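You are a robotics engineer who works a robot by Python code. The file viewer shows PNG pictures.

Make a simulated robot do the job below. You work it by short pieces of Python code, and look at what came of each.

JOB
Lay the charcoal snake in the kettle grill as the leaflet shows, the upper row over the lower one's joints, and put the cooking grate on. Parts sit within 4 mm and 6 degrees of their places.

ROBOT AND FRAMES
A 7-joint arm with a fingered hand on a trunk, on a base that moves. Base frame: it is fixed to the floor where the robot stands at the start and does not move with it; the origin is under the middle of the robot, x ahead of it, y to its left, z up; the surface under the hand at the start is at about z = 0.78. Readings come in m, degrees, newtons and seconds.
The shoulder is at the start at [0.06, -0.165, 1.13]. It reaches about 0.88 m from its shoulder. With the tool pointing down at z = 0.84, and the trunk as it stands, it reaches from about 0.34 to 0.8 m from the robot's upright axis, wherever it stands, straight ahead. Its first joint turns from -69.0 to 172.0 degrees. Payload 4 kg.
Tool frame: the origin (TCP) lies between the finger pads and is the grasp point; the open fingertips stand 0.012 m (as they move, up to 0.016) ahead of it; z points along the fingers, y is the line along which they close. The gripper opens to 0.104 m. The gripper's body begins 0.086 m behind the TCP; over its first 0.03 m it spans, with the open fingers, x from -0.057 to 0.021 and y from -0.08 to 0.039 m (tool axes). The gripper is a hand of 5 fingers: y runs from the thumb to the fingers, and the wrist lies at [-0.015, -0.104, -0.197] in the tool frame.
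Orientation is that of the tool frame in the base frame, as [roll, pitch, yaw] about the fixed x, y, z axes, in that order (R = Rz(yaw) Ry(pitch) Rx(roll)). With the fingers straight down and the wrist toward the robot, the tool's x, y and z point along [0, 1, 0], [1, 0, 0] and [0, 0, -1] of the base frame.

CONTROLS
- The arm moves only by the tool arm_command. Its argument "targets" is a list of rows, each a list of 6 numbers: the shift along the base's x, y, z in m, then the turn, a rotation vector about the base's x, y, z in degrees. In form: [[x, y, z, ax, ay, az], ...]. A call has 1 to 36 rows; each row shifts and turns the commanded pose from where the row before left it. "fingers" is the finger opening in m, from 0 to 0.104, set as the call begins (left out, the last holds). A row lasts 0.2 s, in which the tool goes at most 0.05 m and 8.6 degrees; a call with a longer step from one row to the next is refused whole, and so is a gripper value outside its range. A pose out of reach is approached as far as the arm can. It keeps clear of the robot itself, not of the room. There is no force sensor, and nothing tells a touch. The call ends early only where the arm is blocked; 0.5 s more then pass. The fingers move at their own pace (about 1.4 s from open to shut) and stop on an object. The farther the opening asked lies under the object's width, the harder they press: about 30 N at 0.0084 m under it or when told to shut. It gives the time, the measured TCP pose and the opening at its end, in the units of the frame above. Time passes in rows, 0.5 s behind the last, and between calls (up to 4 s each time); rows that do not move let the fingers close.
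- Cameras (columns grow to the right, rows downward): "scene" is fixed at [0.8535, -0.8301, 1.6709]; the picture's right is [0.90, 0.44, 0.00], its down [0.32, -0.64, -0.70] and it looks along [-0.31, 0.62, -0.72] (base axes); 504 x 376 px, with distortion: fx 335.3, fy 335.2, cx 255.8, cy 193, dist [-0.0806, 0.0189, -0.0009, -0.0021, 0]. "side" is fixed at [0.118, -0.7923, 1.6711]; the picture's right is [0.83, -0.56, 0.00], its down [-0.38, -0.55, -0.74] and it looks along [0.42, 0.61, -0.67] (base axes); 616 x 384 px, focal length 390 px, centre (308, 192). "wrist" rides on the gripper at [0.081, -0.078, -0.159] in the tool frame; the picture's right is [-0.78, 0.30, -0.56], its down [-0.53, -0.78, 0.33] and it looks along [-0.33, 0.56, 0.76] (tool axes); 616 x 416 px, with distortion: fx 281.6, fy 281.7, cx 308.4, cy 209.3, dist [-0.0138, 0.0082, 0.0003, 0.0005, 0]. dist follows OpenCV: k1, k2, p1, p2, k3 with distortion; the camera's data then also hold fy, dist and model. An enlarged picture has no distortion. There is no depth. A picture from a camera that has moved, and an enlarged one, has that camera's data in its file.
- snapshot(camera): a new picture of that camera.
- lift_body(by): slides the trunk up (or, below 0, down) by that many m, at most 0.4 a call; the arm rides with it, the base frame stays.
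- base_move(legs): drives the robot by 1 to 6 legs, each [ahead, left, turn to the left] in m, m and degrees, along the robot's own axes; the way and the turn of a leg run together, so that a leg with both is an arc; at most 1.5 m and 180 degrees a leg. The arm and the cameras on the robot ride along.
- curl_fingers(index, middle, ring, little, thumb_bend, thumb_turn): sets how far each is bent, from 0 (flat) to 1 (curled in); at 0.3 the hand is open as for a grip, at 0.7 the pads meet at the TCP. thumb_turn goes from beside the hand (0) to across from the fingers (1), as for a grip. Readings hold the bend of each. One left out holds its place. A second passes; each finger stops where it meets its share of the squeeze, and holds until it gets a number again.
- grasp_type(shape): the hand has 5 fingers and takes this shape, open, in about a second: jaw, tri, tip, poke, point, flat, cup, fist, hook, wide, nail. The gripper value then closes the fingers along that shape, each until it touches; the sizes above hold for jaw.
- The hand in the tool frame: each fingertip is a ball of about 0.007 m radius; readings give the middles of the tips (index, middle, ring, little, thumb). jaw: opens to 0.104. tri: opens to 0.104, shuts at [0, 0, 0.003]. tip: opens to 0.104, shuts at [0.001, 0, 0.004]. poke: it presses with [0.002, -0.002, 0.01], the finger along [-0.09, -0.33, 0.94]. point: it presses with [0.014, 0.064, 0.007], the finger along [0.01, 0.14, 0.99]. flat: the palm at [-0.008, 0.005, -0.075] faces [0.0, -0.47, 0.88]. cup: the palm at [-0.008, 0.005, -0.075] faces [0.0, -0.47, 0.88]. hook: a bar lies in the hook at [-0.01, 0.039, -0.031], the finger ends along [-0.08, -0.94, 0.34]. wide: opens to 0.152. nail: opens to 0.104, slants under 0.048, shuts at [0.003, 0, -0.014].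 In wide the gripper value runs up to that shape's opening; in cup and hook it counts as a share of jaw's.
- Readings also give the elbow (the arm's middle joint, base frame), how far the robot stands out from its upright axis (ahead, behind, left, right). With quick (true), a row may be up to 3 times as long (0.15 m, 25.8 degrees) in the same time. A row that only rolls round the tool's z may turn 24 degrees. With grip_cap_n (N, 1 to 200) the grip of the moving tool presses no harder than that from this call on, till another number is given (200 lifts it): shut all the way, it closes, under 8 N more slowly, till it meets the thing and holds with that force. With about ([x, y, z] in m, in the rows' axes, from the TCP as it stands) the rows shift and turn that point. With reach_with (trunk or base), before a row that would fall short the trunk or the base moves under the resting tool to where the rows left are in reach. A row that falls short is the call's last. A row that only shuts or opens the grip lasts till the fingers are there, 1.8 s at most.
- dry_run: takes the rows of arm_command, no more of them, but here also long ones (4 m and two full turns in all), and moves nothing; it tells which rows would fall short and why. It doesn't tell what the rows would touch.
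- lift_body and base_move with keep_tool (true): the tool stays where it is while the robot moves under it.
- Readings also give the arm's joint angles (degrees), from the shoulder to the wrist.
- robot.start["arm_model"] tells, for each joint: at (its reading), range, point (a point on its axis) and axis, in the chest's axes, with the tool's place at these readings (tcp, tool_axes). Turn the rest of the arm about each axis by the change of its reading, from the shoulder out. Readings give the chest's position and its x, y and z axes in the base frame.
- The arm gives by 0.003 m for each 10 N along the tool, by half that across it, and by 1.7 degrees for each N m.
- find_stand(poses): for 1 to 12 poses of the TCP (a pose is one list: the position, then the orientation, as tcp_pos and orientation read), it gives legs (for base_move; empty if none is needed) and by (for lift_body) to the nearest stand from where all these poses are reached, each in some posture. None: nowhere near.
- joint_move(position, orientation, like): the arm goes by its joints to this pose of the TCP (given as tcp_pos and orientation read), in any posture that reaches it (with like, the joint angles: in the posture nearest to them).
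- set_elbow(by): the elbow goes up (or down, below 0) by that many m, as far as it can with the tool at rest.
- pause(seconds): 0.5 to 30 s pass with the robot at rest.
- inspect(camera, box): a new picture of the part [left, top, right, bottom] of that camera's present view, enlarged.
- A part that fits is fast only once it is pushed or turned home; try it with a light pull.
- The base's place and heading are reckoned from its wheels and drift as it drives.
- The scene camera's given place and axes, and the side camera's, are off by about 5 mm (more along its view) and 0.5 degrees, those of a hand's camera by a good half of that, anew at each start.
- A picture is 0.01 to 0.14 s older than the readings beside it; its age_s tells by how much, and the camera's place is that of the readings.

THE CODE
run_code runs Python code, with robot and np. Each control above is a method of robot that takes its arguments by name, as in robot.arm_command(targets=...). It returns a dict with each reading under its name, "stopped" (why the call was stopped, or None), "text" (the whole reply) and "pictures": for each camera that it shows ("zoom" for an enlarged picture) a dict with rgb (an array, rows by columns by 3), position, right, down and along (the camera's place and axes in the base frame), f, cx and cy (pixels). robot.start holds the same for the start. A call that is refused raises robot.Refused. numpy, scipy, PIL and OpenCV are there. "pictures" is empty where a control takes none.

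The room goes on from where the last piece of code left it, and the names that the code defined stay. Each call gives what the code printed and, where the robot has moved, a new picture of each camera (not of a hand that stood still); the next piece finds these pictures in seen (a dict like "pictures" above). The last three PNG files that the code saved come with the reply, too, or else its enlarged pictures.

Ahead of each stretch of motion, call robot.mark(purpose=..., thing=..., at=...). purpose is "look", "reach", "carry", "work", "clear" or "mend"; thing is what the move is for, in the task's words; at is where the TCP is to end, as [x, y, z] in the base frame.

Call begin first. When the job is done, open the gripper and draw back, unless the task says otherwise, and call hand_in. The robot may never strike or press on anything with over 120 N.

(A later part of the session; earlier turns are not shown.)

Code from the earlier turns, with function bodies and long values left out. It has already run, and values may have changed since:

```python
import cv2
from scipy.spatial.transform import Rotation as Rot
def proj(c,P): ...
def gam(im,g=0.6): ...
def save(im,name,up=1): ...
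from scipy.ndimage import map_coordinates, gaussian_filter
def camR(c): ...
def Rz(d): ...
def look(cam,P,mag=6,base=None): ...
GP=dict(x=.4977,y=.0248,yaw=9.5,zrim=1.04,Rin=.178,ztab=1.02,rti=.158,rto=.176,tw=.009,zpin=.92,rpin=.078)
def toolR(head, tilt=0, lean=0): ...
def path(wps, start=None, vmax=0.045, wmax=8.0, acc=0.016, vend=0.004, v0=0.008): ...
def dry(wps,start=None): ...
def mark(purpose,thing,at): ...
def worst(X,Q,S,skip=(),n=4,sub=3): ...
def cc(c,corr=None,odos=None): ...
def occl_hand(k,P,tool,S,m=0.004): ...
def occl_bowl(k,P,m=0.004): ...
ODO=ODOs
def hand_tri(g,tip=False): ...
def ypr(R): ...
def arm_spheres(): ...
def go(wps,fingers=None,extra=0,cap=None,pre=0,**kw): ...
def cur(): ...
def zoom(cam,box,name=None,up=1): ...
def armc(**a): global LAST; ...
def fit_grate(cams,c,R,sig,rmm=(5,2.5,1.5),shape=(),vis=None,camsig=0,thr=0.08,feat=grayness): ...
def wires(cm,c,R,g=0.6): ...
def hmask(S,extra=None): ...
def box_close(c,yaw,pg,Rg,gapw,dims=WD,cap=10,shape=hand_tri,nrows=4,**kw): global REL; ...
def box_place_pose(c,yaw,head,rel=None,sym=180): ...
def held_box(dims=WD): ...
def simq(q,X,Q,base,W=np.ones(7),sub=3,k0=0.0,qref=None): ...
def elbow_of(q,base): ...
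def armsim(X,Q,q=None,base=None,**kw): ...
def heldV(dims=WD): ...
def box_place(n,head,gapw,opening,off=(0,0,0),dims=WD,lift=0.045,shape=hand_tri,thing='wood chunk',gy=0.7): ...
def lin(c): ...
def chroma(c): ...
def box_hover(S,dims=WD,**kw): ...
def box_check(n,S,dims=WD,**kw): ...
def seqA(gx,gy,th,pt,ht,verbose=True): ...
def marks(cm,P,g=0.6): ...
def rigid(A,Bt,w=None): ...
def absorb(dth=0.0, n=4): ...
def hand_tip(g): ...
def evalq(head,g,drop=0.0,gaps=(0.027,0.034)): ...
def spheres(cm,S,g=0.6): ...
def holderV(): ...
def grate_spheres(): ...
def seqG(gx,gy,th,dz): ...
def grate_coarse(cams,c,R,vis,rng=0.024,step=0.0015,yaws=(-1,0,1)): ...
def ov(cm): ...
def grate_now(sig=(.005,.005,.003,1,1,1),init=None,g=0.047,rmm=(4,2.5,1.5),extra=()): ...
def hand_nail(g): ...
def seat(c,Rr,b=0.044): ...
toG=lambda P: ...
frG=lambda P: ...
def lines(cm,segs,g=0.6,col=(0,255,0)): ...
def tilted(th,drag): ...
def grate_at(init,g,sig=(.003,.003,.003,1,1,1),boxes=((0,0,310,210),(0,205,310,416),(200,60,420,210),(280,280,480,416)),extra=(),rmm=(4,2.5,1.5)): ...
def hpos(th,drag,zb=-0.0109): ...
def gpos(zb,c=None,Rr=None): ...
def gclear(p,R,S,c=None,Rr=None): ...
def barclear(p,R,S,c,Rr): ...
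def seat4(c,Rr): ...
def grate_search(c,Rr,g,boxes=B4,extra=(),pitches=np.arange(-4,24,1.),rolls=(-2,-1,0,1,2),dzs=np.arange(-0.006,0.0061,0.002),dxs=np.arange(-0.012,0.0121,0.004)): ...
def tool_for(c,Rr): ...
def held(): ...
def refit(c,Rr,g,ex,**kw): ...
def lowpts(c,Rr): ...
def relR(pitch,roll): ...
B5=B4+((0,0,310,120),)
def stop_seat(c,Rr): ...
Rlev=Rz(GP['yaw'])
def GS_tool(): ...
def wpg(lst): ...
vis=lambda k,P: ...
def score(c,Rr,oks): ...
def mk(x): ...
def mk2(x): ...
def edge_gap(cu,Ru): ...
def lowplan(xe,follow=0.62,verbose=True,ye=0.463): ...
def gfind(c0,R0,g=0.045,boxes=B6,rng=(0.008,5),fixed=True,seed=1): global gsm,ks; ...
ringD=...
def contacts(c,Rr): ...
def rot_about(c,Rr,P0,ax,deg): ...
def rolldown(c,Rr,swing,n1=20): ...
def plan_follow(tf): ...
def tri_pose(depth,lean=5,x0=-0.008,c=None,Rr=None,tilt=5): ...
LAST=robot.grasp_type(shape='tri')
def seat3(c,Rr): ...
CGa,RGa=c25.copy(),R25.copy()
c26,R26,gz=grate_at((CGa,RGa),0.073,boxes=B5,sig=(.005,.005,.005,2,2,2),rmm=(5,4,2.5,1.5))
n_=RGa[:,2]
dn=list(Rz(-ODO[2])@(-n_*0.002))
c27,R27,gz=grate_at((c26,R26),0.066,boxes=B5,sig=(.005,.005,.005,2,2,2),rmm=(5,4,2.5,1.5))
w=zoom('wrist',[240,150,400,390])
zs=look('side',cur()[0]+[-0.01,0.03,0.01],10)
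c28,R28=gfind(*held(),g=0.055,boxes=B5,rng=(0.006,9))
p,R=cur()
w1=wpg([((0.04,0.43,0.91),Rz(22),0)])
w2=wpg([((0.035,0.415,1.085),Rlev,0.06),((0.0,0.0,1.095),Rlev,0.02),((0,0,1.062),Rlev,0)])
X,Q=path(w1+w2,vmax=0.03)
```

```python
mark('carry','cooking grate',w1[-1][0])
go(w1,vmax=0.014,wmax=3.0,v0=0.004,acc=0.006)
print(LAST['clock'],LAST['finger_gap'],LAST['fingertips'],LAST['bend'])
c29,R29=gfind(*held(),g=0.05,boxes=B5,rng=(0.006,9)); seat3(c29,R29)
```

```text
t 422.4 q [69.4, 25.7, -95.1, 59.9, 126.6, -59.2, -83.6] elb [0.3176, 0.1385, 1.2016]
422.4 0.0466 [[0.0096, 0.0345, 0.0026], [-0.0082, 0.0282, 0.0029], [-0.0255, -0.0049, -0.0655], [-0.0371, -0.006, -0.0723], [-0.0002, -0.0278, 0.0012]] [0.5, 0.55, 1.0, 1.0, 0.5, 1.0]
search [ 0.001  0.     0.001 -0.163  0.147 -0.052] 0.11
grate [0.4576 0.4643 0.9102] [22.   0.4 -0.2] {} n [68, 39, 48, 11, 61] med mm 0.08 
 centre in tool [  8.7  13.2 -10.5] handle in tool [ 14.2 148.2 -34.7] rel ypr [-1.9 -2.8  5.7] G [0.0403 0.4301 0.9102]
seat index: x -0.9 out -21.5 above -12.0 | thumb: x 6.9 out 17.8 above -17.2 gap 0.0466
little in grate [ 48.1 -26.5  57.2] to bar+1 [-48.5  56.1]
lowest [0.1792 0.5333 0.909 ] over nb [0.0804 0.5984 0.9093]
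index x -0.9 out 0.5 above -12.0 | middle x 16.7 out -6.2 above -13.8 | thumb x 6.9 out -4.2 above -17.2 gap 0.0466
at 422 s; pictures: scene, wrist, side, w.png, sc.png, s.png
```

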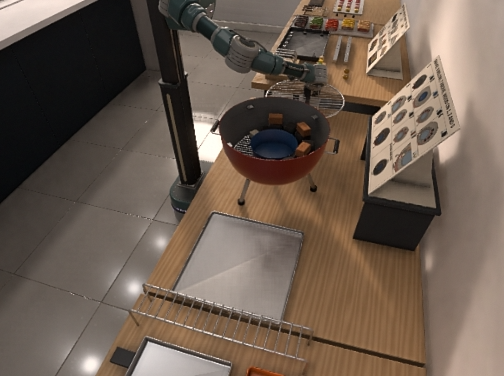

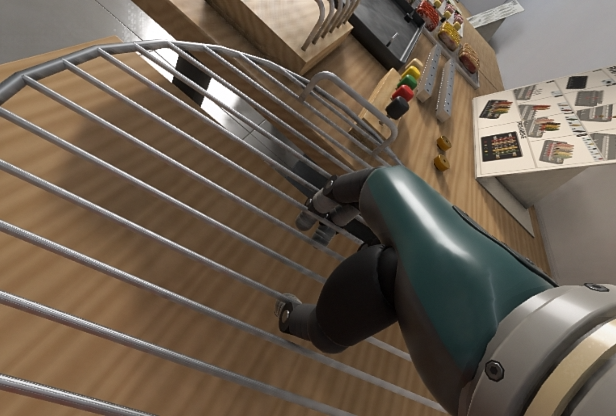

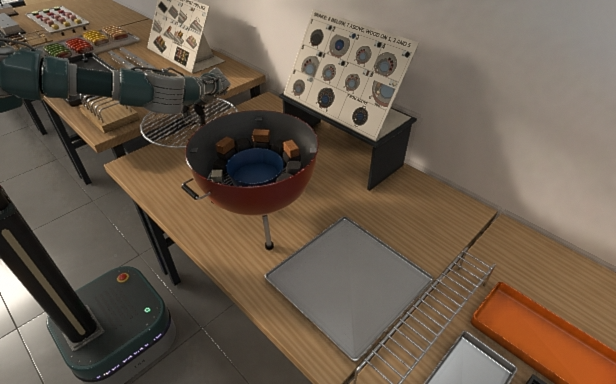

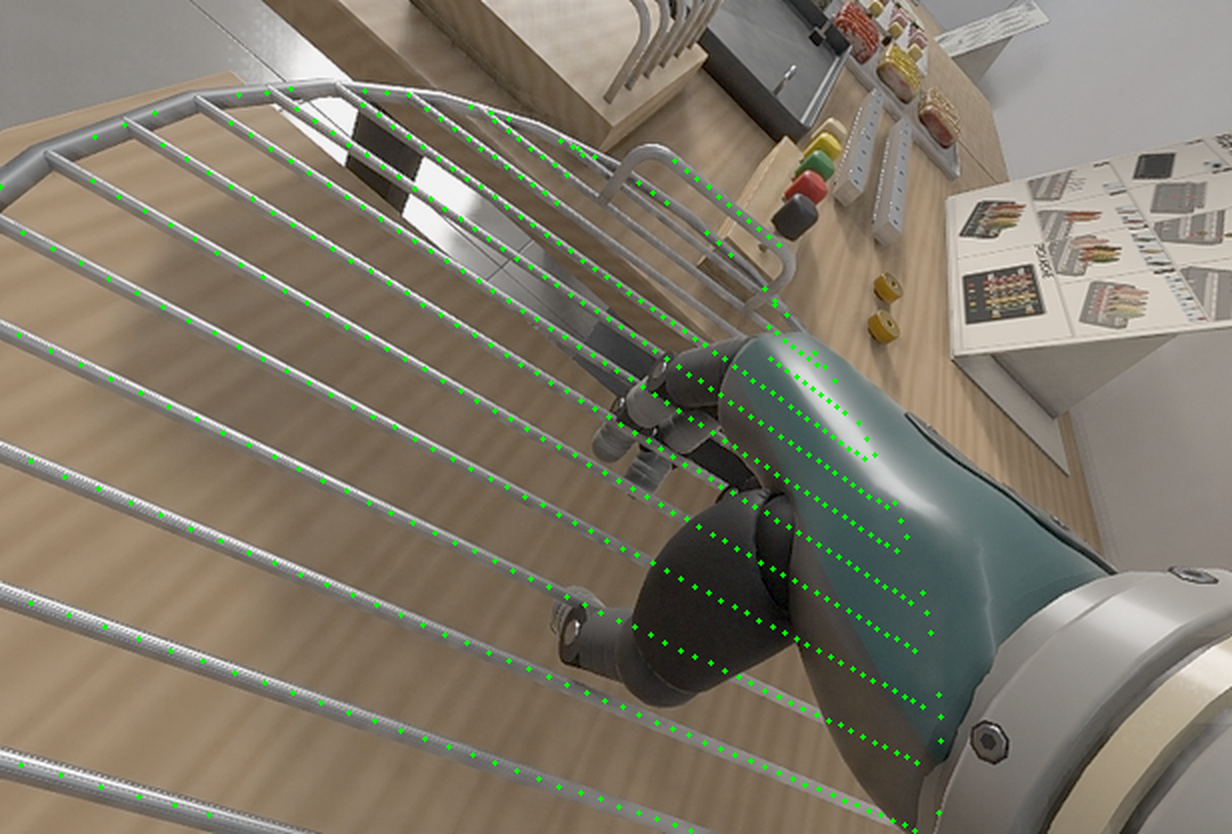

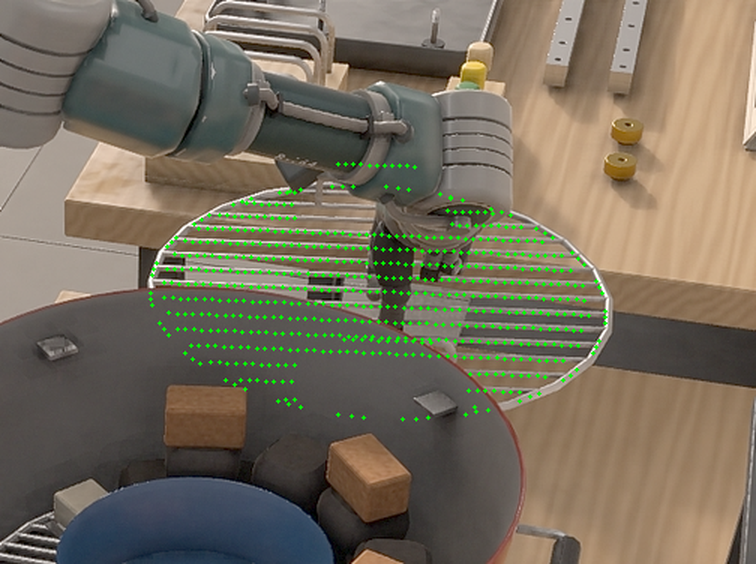

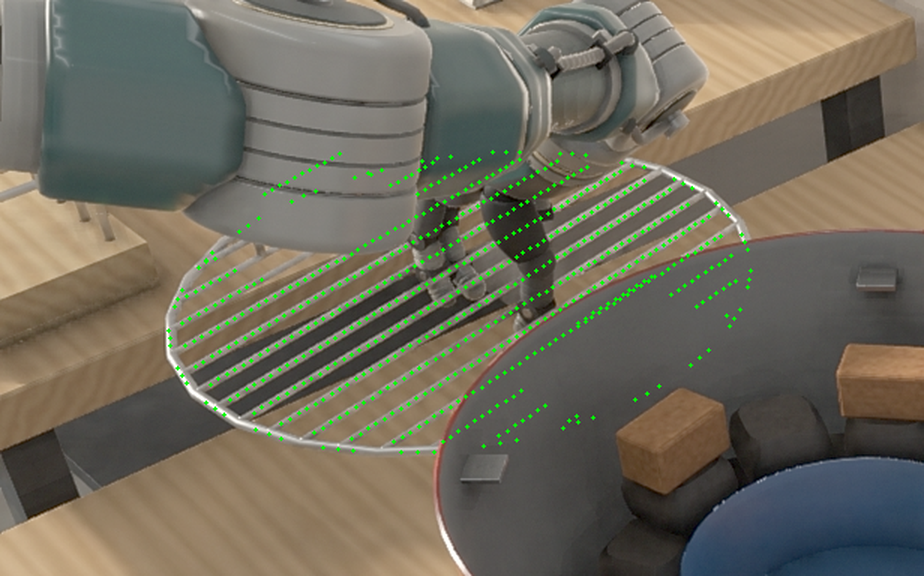

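```python
p,R=cur(); REL=(R.T@(c29-p),R.T@R29)
w2=wpg([((0.035,0.415,1.092),Rlev,0.06),((0.0,0.0,1.097),Rlev,0.025),((0,0,1.060),Rlev,0)])
X,Q=path(w2,vmax=0.034,acc=0.01,v0=0.005); print(len(X),armsim(X,Q)); print(worst(X,Q,GS_tool(),skip=('grate','gh1','gh-1'),n=4)); print(worst(X,Q,hand_tri(0.05),skip=('grate','gh1','gh-1'),n=2))
txt=dry(w2); assert txt.startswith('every')
mark('carry','cooking grate',tool_for(frG((0,0,1.022)),Rlev)[0])
go(w2,vmax=0.034,acc=0.01,v0=0.005)
print(LAST['clock'],LAST['finger_gap'],LAST['fingertips'],LAST['bend'])
cH_,RH_=held()
zz=zoom('wrist',[0,0,616,416]); save(wires(zz,cH_,RH_),'w.png',2)
fx=[look('scene',cH_,3.2),look('side',cH_,3.6)]; save(wires(fx[0],cH_,RH_),'sc.png',2); save(wires(fx[1],cH_,RH_),'s.png',2)
```

```text
23 arm clear 66 at 0, margin 16 (j6), sw 93..97 end 97, q [81.0, 59.0, -92.0, 39.0, 134.0, -97.0, -109.0]
[('bowl', 18.9, np.float64(22.0)), ('pegs', 30.2, np.float64(0.0)), ('tab', 37.6, np.float64(22.0)), ('nbtable', 44.3, np.float64(0.0))]
[('bowl', 28.4, np.float64(12.3)), ('W1', 68.0, np.float64(14.7))]
t 428.0 q [83.4, 59.9, -95.0, 41.9, 135.2, -96.0, -107.3] elb [0.2392, -0.0294, 1.2861]
428.0 0.0468 [[0.0096, 0.0345, 0.0026], [-0.008, 0.0266, 0.0018], [-0.0255, -0.0049, -0.0655], [-0.0371, -0.006, -0.0723], [0.001, -0.028, 0.0006]] [0.5, 0.56, 1.0, 1.0, 0.5, 1.0]
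at 428 s; pictures: scene, wrist, side, w.png, sc.png, s.png
```

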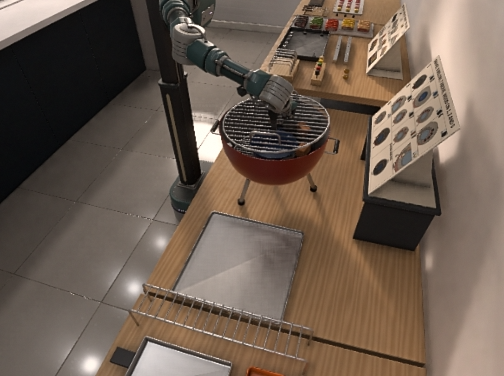

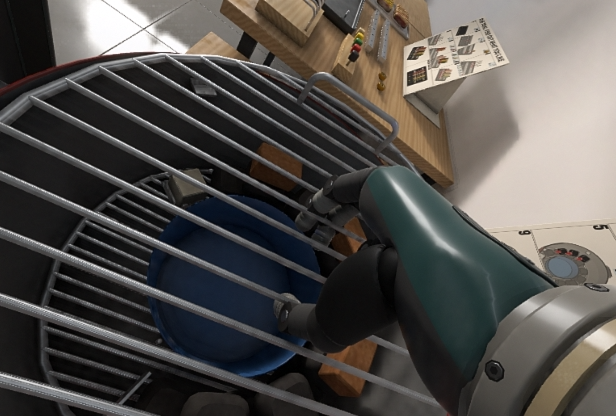

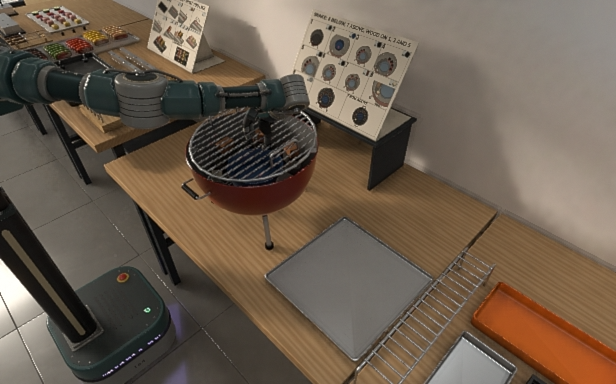

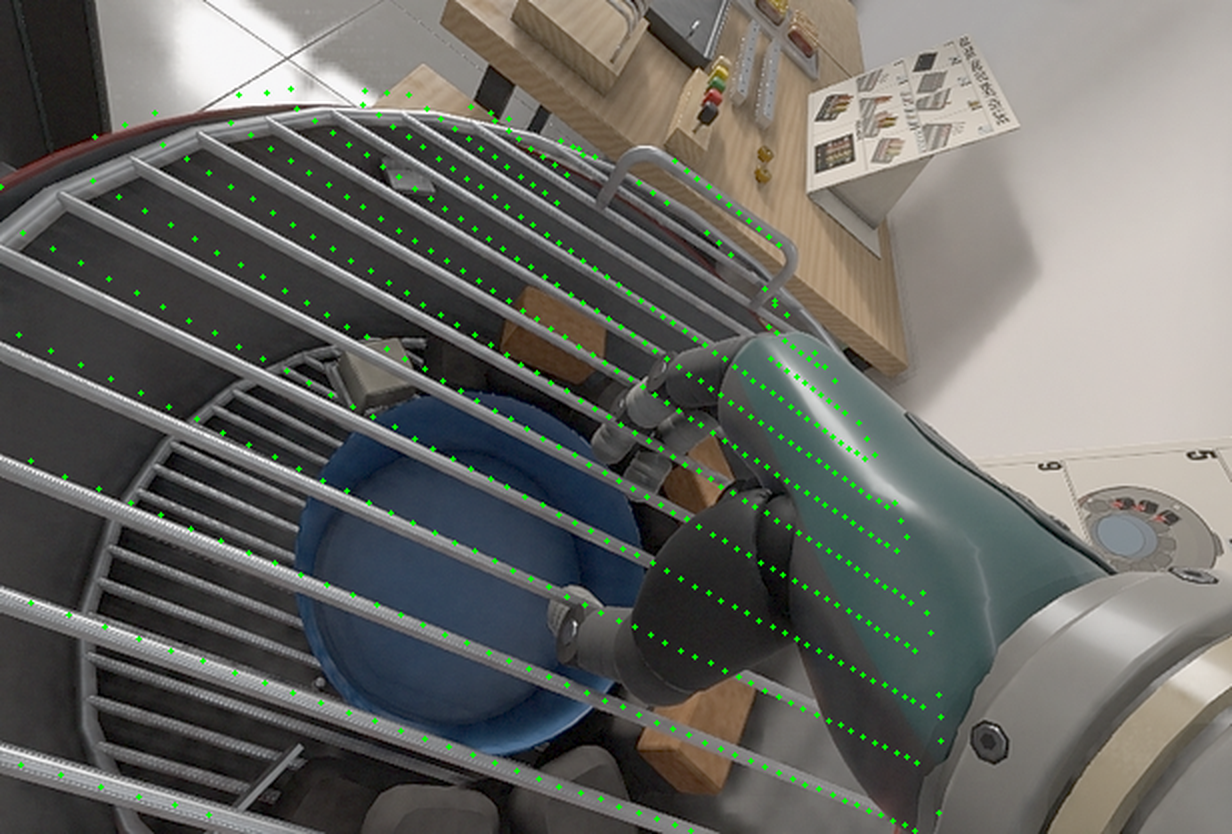

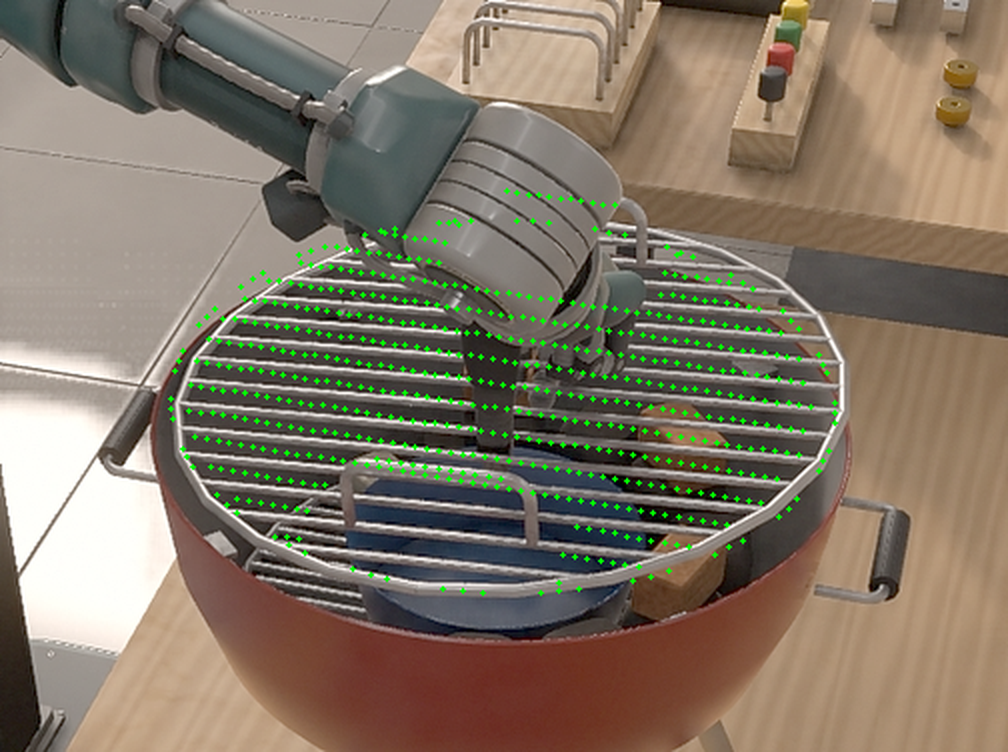

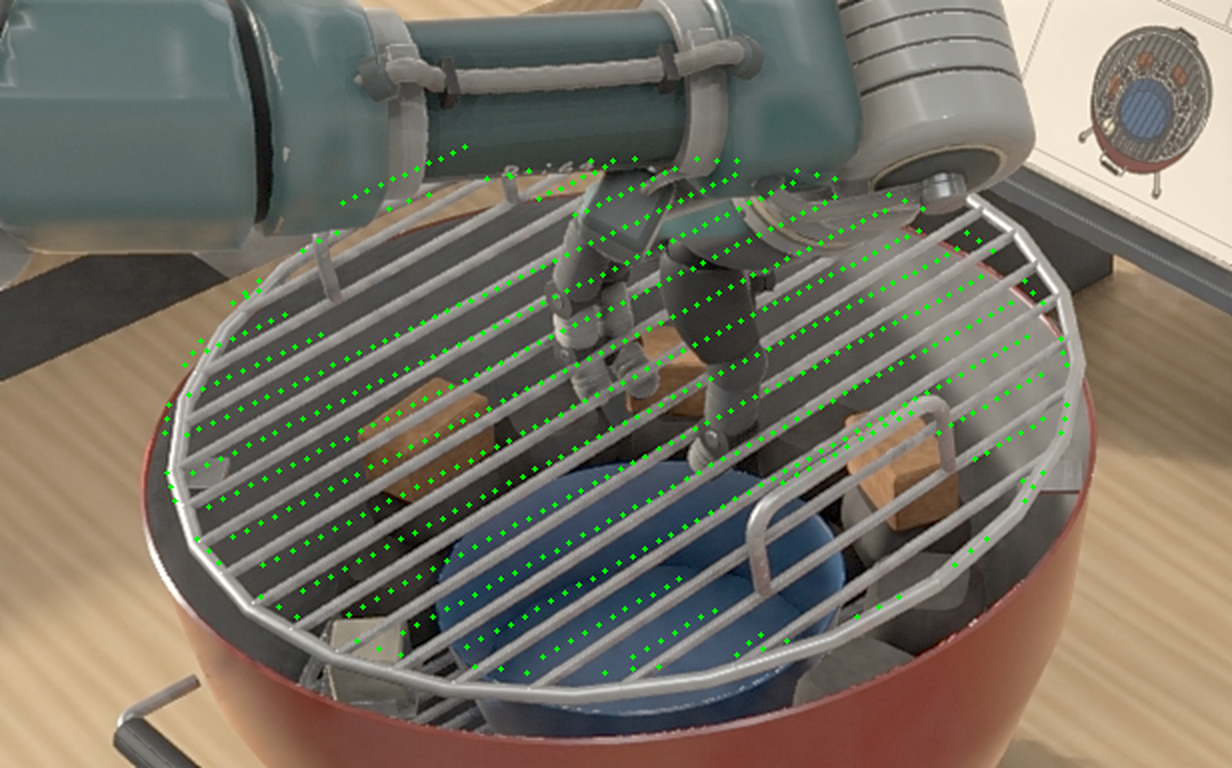

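```python
def bright(c):
    if '_br' not in c: c['_br']=np.log(gaussian_filter(c['rgb'].astype(float).mean(2),0.8)+8)
    return c['_br']
def gfit_bowl(c0,R0,g=0.05,hand=hand_tri,wrist=True,sig=(.006,.006,.006,3,3,3),rmm=(4,3,2,1.2)):
    Sn=np.vstack([hand(g),arm_spheres()]); tool=cur(); vs=lambda k,P:~occl_hand(k,P,tool,Sn,0.006)&(~occl_bowl(k,P,0.003))
    fx=[look('scene',c0+[dx,0,0],6) for dx in (-0.09,0.09)]+[look('side',c0+np.array([0.83,-0.56,0])*dx,6) for dx in (-0.09,0.09)]
    print('fixed:',end=' '); cf,Rf,_=fit_grate(fx,c0,R0,sig,rmm=rmm,vis=vs,feat=bright,thr=0.15); print('   G',(toG(cf)*1000).round(1),'yaw off',round(ypr(Rf)[0]-GP['yaw'],2))
    if not wrist: return cf,Rf,fx
    wz=[zoom('wrist',b_) for b_ in B5]
    print('wrist:',end=' '); cw,Rw,_=fit_grate(wz,c0,R0,sig,rmm=rmm,vis=vs,feat=bright,thr=0.15); print('   G',(toG(cw)*1000).round(1),'yaw off',round(ypr(Rw)[0]-GP['yaw'],2))
    p,R=cur(); print('   centre in tool',(R.T@(cw-p)*1000).round(1),'rel',ypr(R.T@Rw@toolR(90)).round(2))
    return cf,Rf,cw,Rw,fx
def rimdots(im,cm):
    k=cc(cm); a_=np.radians(np.arange(0,360,3)); P=frG(np.c_[(GP['Rin']+0.001)*np.cos(a_),(GP['Rin']+0.001)*np.sin(a_),np.full(len(a_),GP['zrim'])]); P=P[((P-k['position'])@camR(k))[:,2]>0.03]
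    for u,v in proj(k,P):
        if 0<u<im.shape[1] and 0<v<im.shape[0]: cv2.circle(im,(int(u),int(v)),1,(0,255,255),-1)
    return im
R0_=RH_@Rot.from_euler('y',-3.3,degrees=True).as_matrix()
cf,Rf,cw,Rw,fx4=gfit_bowl(cH_,R0_); cf,Rf,cw,Rw,fx4=gfit_bowl(cw,Rw); seat3(cw,Rw)
zz=zoom('wrist',[0,0,616,416]); save(rimdots(wires(zz,cw,Rw),zz),'w.png',2)
save(rimdots(wires(fx[0],cf,Rf),fx[0]),'sc.png',2); save(rimdots(wires(fx[1],cf,Rf),fx[1]),'s.png',2)
```

```text
fixed: grate [0.4989 0.0327 1.0615] [10.1 -4.9  0.2] {} n [129, 132, 129, 106] med mm 0.16 
   G [   3.3   -1.9 1061.5] yaw off -0.26
wrist: grate [0.4959 0.0335 1.0606] [10.  -5.   0.4] {} n [92, 41, 56, 8, 80] med mm 0.07 
   G [   0.4   -0.6 1060.6] yaw off -0.36
   centre in tool [  9.   12.7 -10.7] rel [-2.  -7.8  5.3]
fixed: grate [0.4989 0.0327 1.0615] [10.1 -4.9  0.2] {} n [129, 132, 129, 107] med mm 0.17 
   G [   3.3   -1.9 1061.5] yaw off -0.26
wrist: grate [0.4959 0.0335 1.0606] [10.  -5.   0.4] {} n [92, 41, 57, 8, 80] med mm 0.08 
   G [   0.4   -0.6 1060.6] yaw off -0.36
   centre in tool [  9.   12.7 -10.7] rel [-2.  -7.8  5.3]
index x -1.6 out 0.9 above -12.2 | middle x 15.6 out -7.5 above -14.5 | thumb x 5.0 out -4.3 above -16.9 gap 0.0468
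at 428 s; pictures: w.png, sc.png, s.png
```

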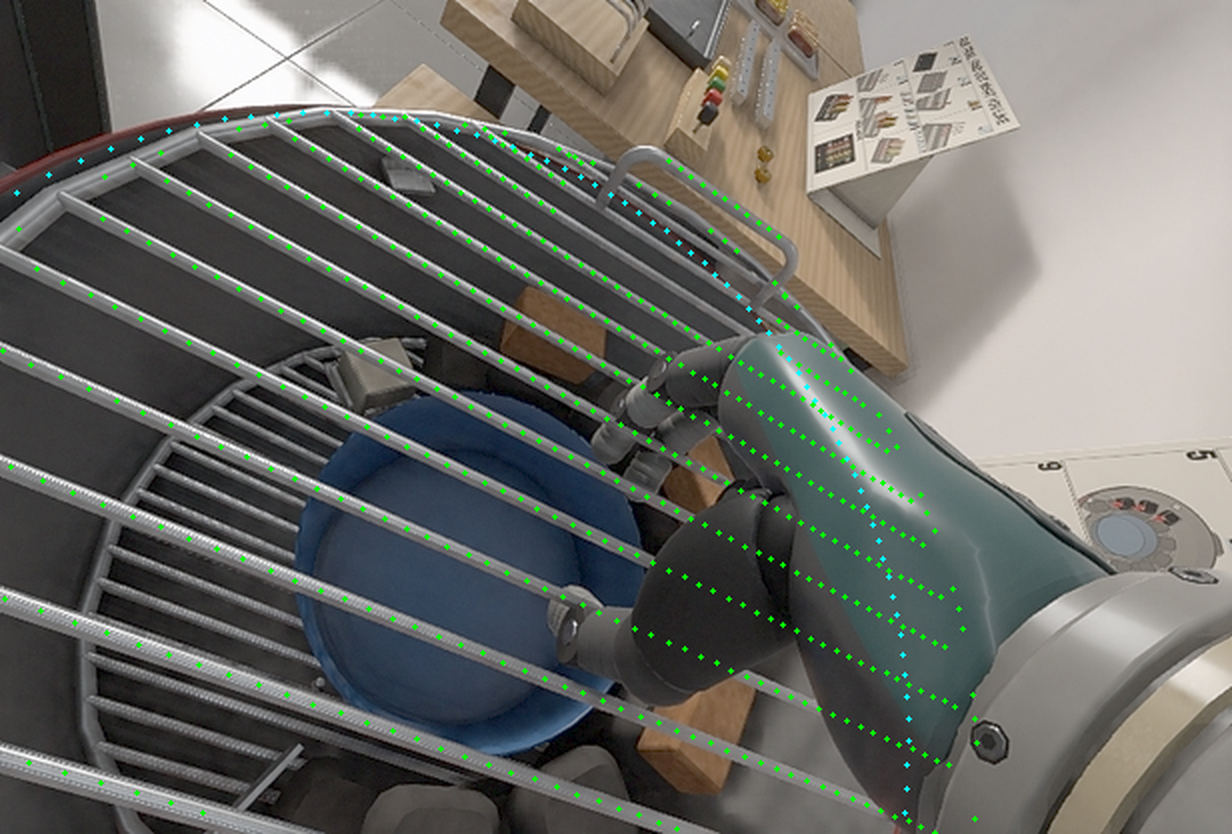

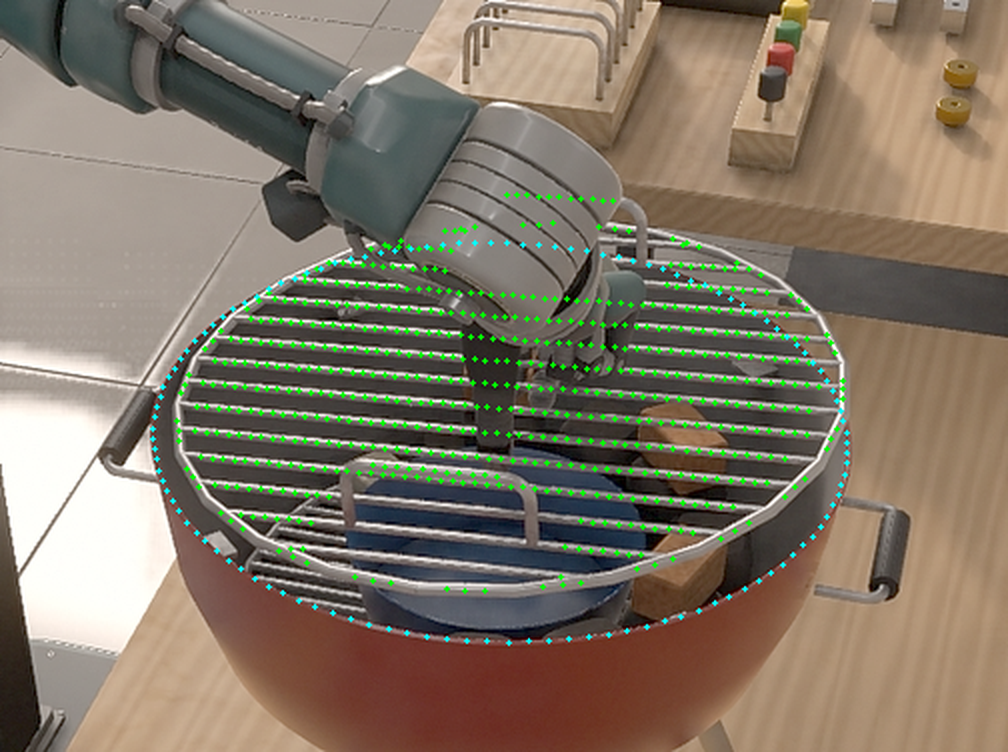

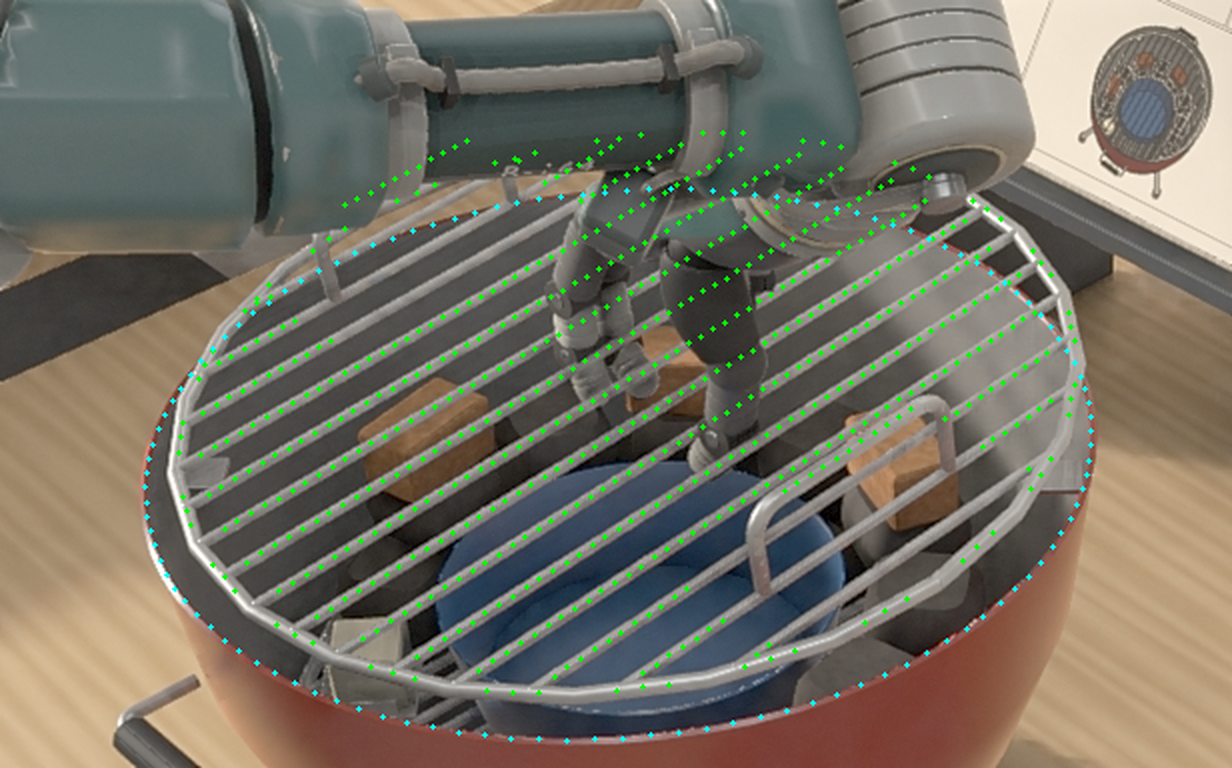

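```python
p,R=cur(); REL=(R.T@(cf-p),R.T@Rf)     # relation as the fixed cameras see it
Rl2=Rlev@Rot.from_euler('y',0.4,degrees=True).as_matrix()
w3=wpg([((0,0,1.053),Rl2,0.004,0.006),((0,0,1.032),Rl2,0,0.007)])
X,Q=path(w3,wmax=10,v0=0.003,vend=0.003); print(len(X),armsim(X,Q)); print(worst(X,Q,GS_tool(),skip=('grate','gh1','gh-1'),n=4)); txt=dry(w3+wpg([((0,0,1.02),Rl2)])); print(txt[:50]); assert txt.startswith('every')
mark('carry','cooking grate',tool_for(frG((0,0,1.022)),Rl2)[0])
go(w3,wmax=10,v0=0.003,vend=0.003)
print(LAST['clock'],LAST['finger_gap'],LAST['fingertips'],LAST['bend'])
cf,Rf,cw,Rw,fx4=gfit_bowl(*held()); cf,Rf,fx4=gfit_bowl(cf,Rf,wrist=False)
fx=[look('scene',cf,3.2),look('side',cf,3.6)]; save(rimdots(wires(fx[0],cf,Rf),fx[0]),'sc.png',2); save(rimdots(wires(fx[1],cf,Rf),fx[1]),'s.png',2)
```

```text
8 arm clear 116 at 7, margin 14 (j6), sw 98..102 end 102, q [80.0, 54.0, -96.0, 32.0, 136.0, -100.0, -109.0]
[('bowl', 4.4, np.float64(7.0)), ('tab', 9.1, np.float64(7.0)), ('hndl', 17.8, np.float64(7.0)), ('W3', 43.7, np.float64(7.0))]
every row is in reach
fingertips at the last pose,
429.8 0.0469 [[0.0096, 0.0345, 0.0026], [-0.008, 0.0266, 0.0018], [-0.0255, -0.0049, -0.0655], [-0.0371, -0.006, -0.0723], [-0.0003, -0.0279, 0.0009]] [0.5, 0.56, 1.0, 1.0, 0.5, 1.0]
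fixed: grate [0.495  0.0348 1.0327] [10.7 -0.1  0.3] {} n [131, 133, 141, 112] med mm 0.18 
   G [  -0.2    0.8 1032.7] yaw off 0.34
wrist: grate [0.4928 0.035  1.0313] [10.6 -0.1  0.3] {} n [89, 40, 65, 8, 82] med mm 0.06 
   G [  -2.3    1.4 1031.3] yaw off 0.24
   centre in tool [  8.3  12.7 -10.7] rel [-2.3 -8.1  5.4]
fixed: grate [0.4951 0.035  1.0325] [10.7 -0.1  0.3] {} n [131, 132, 139, 113] med mm 0.18 
   G [  -0.     1.  1032.5] yaw off 0.34
at 430 s; pictures: scene, wrist, side, sc.png, s.png
```

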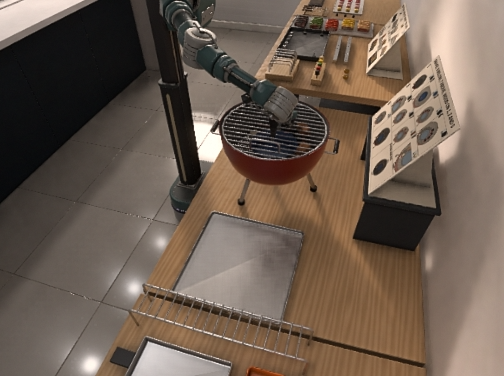

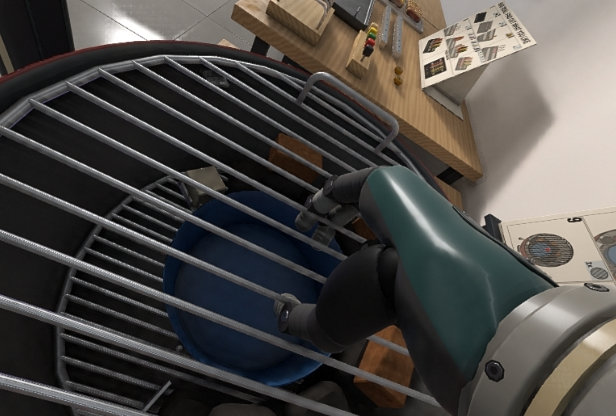

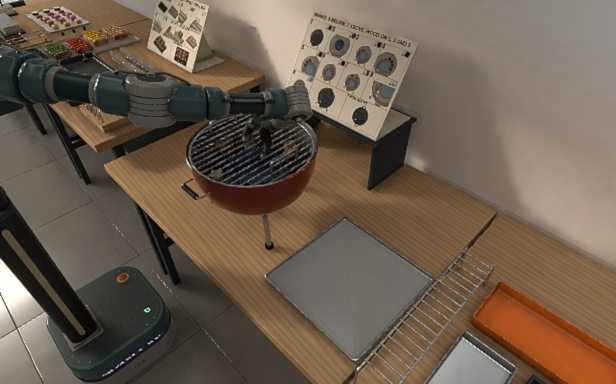

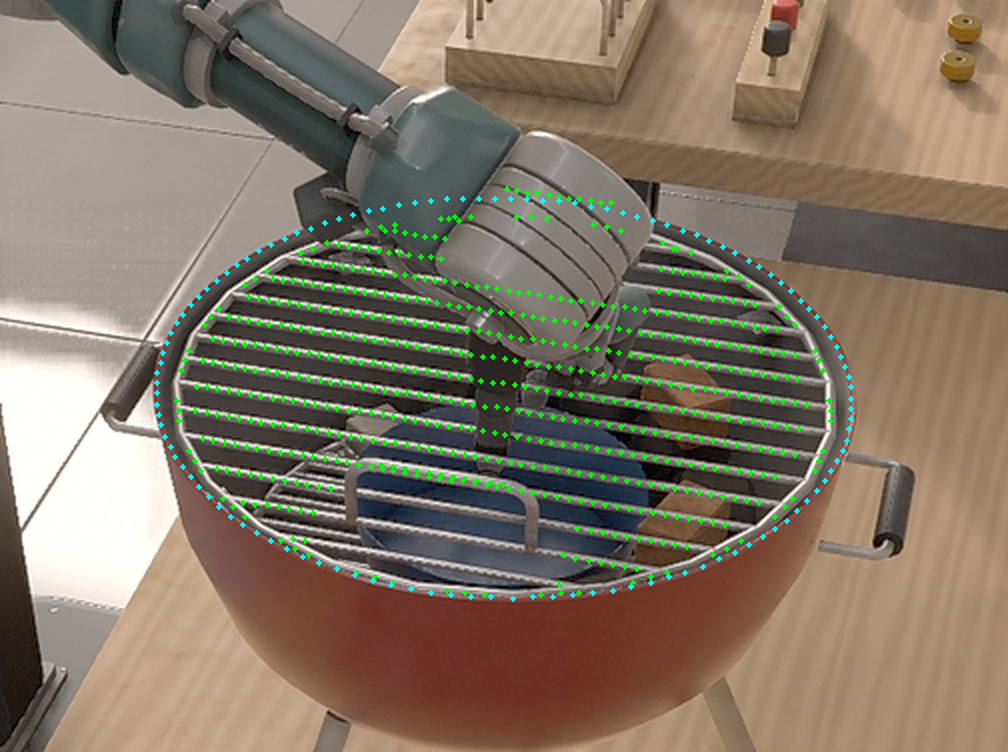

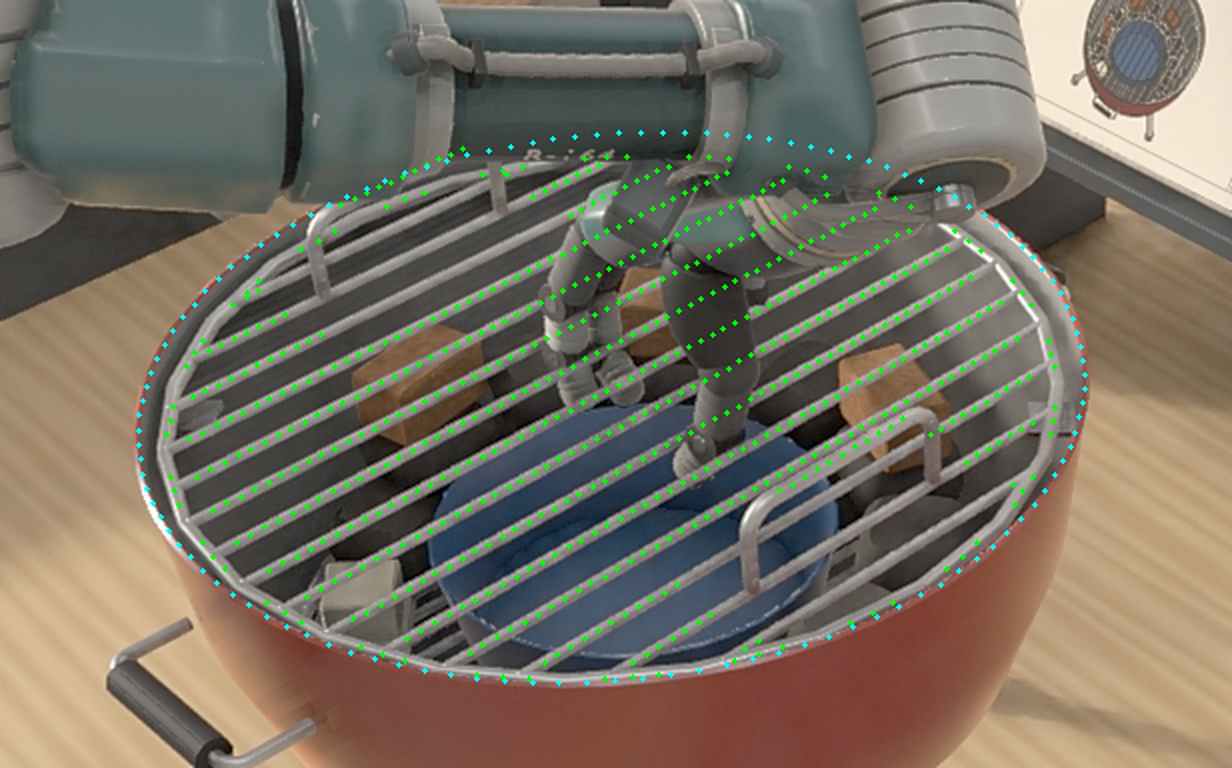

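```python
p,R=cur(); REL=(R.T@(cf-p),R.T@Rf)
w4=wpg([((0,0,1.0212),Rlev,0,0.004)])
mark('carry','cooking grate',w4[-1][0])
go(w4,v0=0.003,vend=0.002)
print(LAST['clock'],LAST['finger_gap'],LAST['fingertips'],LAST['bend'])
cf,Rf,cw,Rw,fx4=gfit_bowl(*held()); cf,Rf,fx4=gfit_bowl(cf,Rf,wrist=False); seat3(cw,Rw)
fx=[look('scene',cf,3.2),look('side',cf,3.6)]; save(gam(fx[0]['rgb'],0.7),'sc.png',2); save(gam(fx[1]['rgb'],0.7),'s.png',2)
zz=zoom('wrist',[130,30,290,130]); save(gam(zz['rgb'],0.55),'w.png',1.5)
```

```text
430.8 0.0467 [[0.0096, 0.0345, 0.0026], [-0.008, 0.0266, 0.0018], [-0.0255, -0.0049, -0.0655], [-0.0371, -0.006, -0.0723], [-0.0006, -0.0279, 0.0007]] [0.5, 0.56, 1.0, 1.0, 0.5, 1.0]
fixed: grate [0.4957 0.0347 1.0232] [11.8  0.1  0. ] {} n [129, 121, 137, 121] med mm 0.17 
   G [   0.5    0.6 1023.2] yaw off 1.44
wrist: grate [0.4931 0.0341 1.0205] [11.6  0.2 -0. ] {} n [91, 37, 65, 7, 82] med mm 0.06 
   G [  -2.2    0.4 1020.5] yaw off 1.24
   centre in tool [  8.3  12.7 -11. ] rel [-3.6 -7.8  5.5]
fixed: grate [0.4956 0.0344 1.0234] [11.6  0.1 -0. ] {} n [129, 125, 135, 120] med mm 0.18 
   G [   0.4    0.3 1023.4] yaw off 1.24
index x -1.8 out 1.1 above -12.4 | middle x 15.2 out -7.7 above -14.8 | thumb x 4.7 out -4.4 above -17.4 gap 0.0467
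at 431 s; pictures: scene, wrist, side, sc.png, s.png, w.png
```

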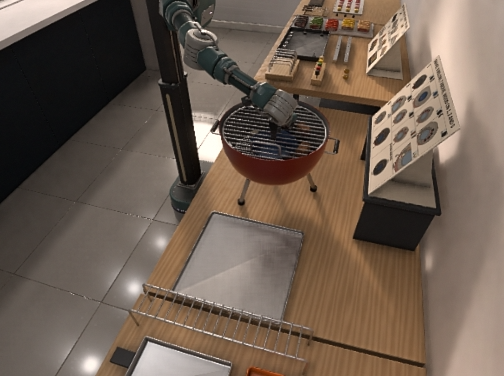

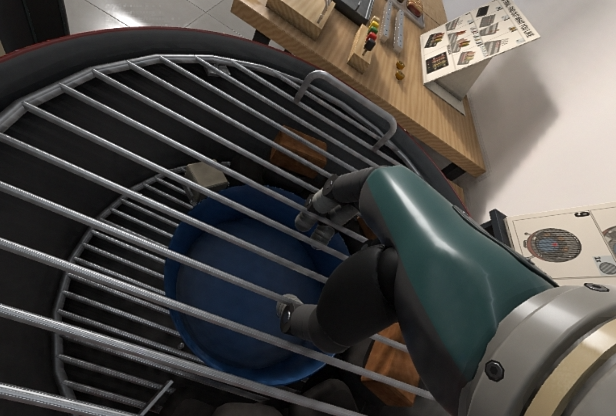

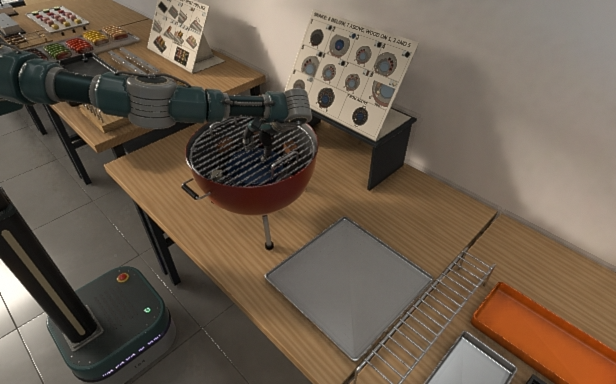

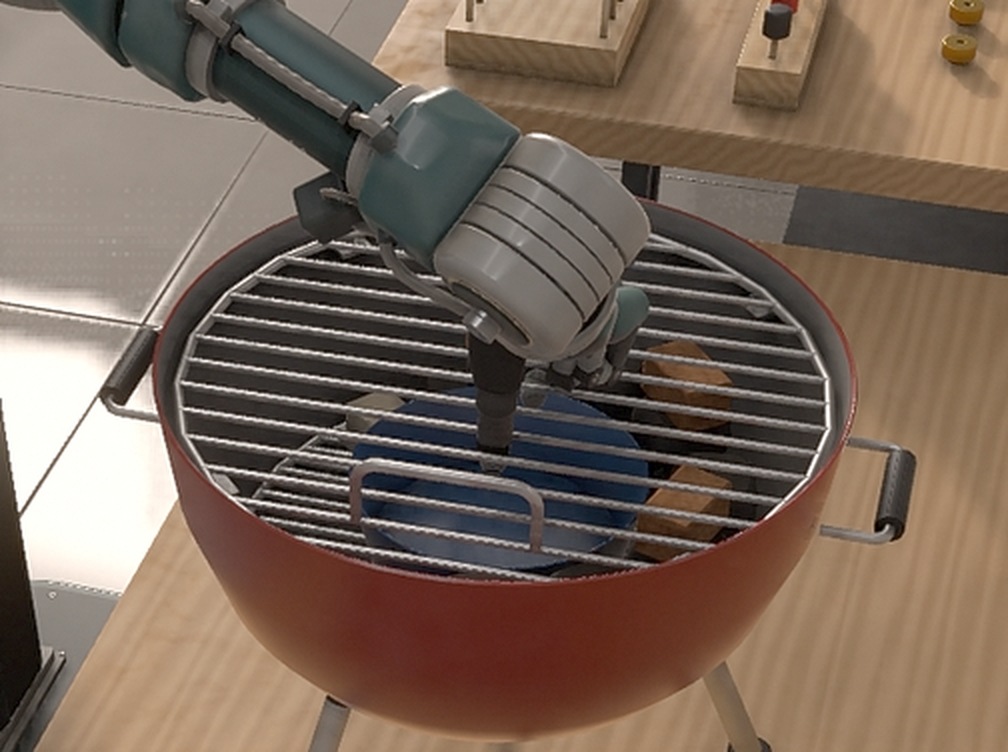

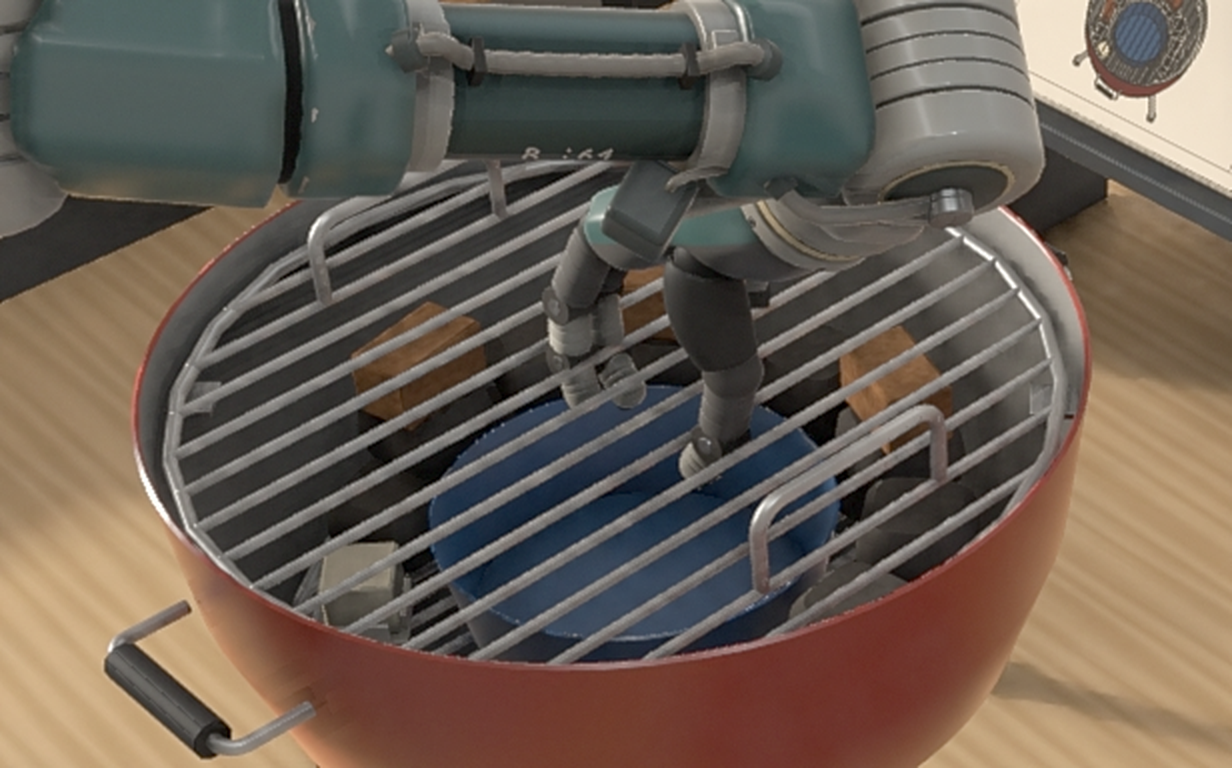

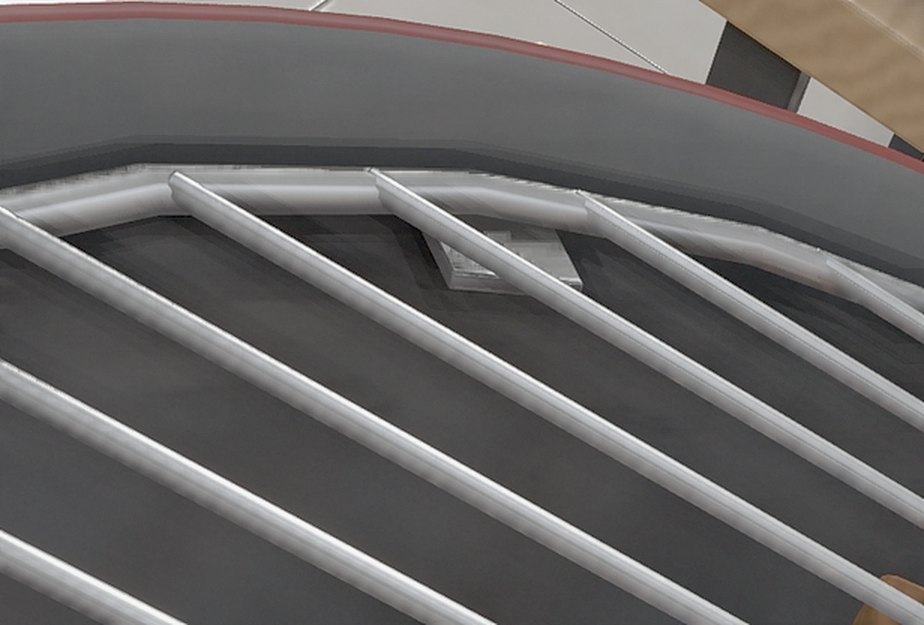

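```python
p,R=cur(); mark('clear','cooking grate',p+[0,0,0.011])
armc(targets=[[0]*6,[0,0,0.001,0,0,0.3],[0,0,0.003,0,0,0.7],[0,0,0.004,0,0,0.7],[0,0,0.003,0,0,0.6]],fingers=0.074)
print(LAST['clock'],LAST['finger_gap'],LAST['fingertips'],LAST['bend'])
cf,Rf,cw,Rw,fx4=gfit_bowl(cf,Rf,g=0.074); seat3(cw,Rw)
zs=look('side',cur()[0],10); save(gam(zs['rgb'],0.6),'s.png',2)
w=zoom('wrist',[240,150,400,390]); save(gam(w['rgb'],0.5),'w.png',2)
```

```text
433.7 0.0683 [[0.0091, 0.041, 0.0035], [-0.0088, 0.0368, 0.0037], [-0.0251, -0.0065, -0.057], [-0.0358, -0.0081, -0.0652], [0.0007, -0.0407, 0.0034]] [0.44, 0.47, 0.97, 0.98, 0.42, 0.99]
fixed: grate [0.496  0.0329 1.0236] [11.9  0.1 -0. ] {} n [146, 130, 137, 123] med mm 0.18 
   G [   0.5   -1.2 1023.6] yaw off 1.54
wrist: grate [0.4926 0.0334 1.0215] [11.8  0.2 -0.2] {} n [95, 41, 60, 9, 80] med mm 0.05 
   G [  -2.8   -0.1 1021.5] yaw off 1.44
   centre in tool [ 7.1 11.4 -1.1] rel [-1.5 -7.9  5.5]
index x -1.9 out 7.9 above -2.6 | middle x 15.7 out 3.5 above -5.7 | thumb x 4.4 out 7.5 above -11.2 gap 0.0683
at 434 s; pictures: scene, wrist, side, s.png, w.png
```

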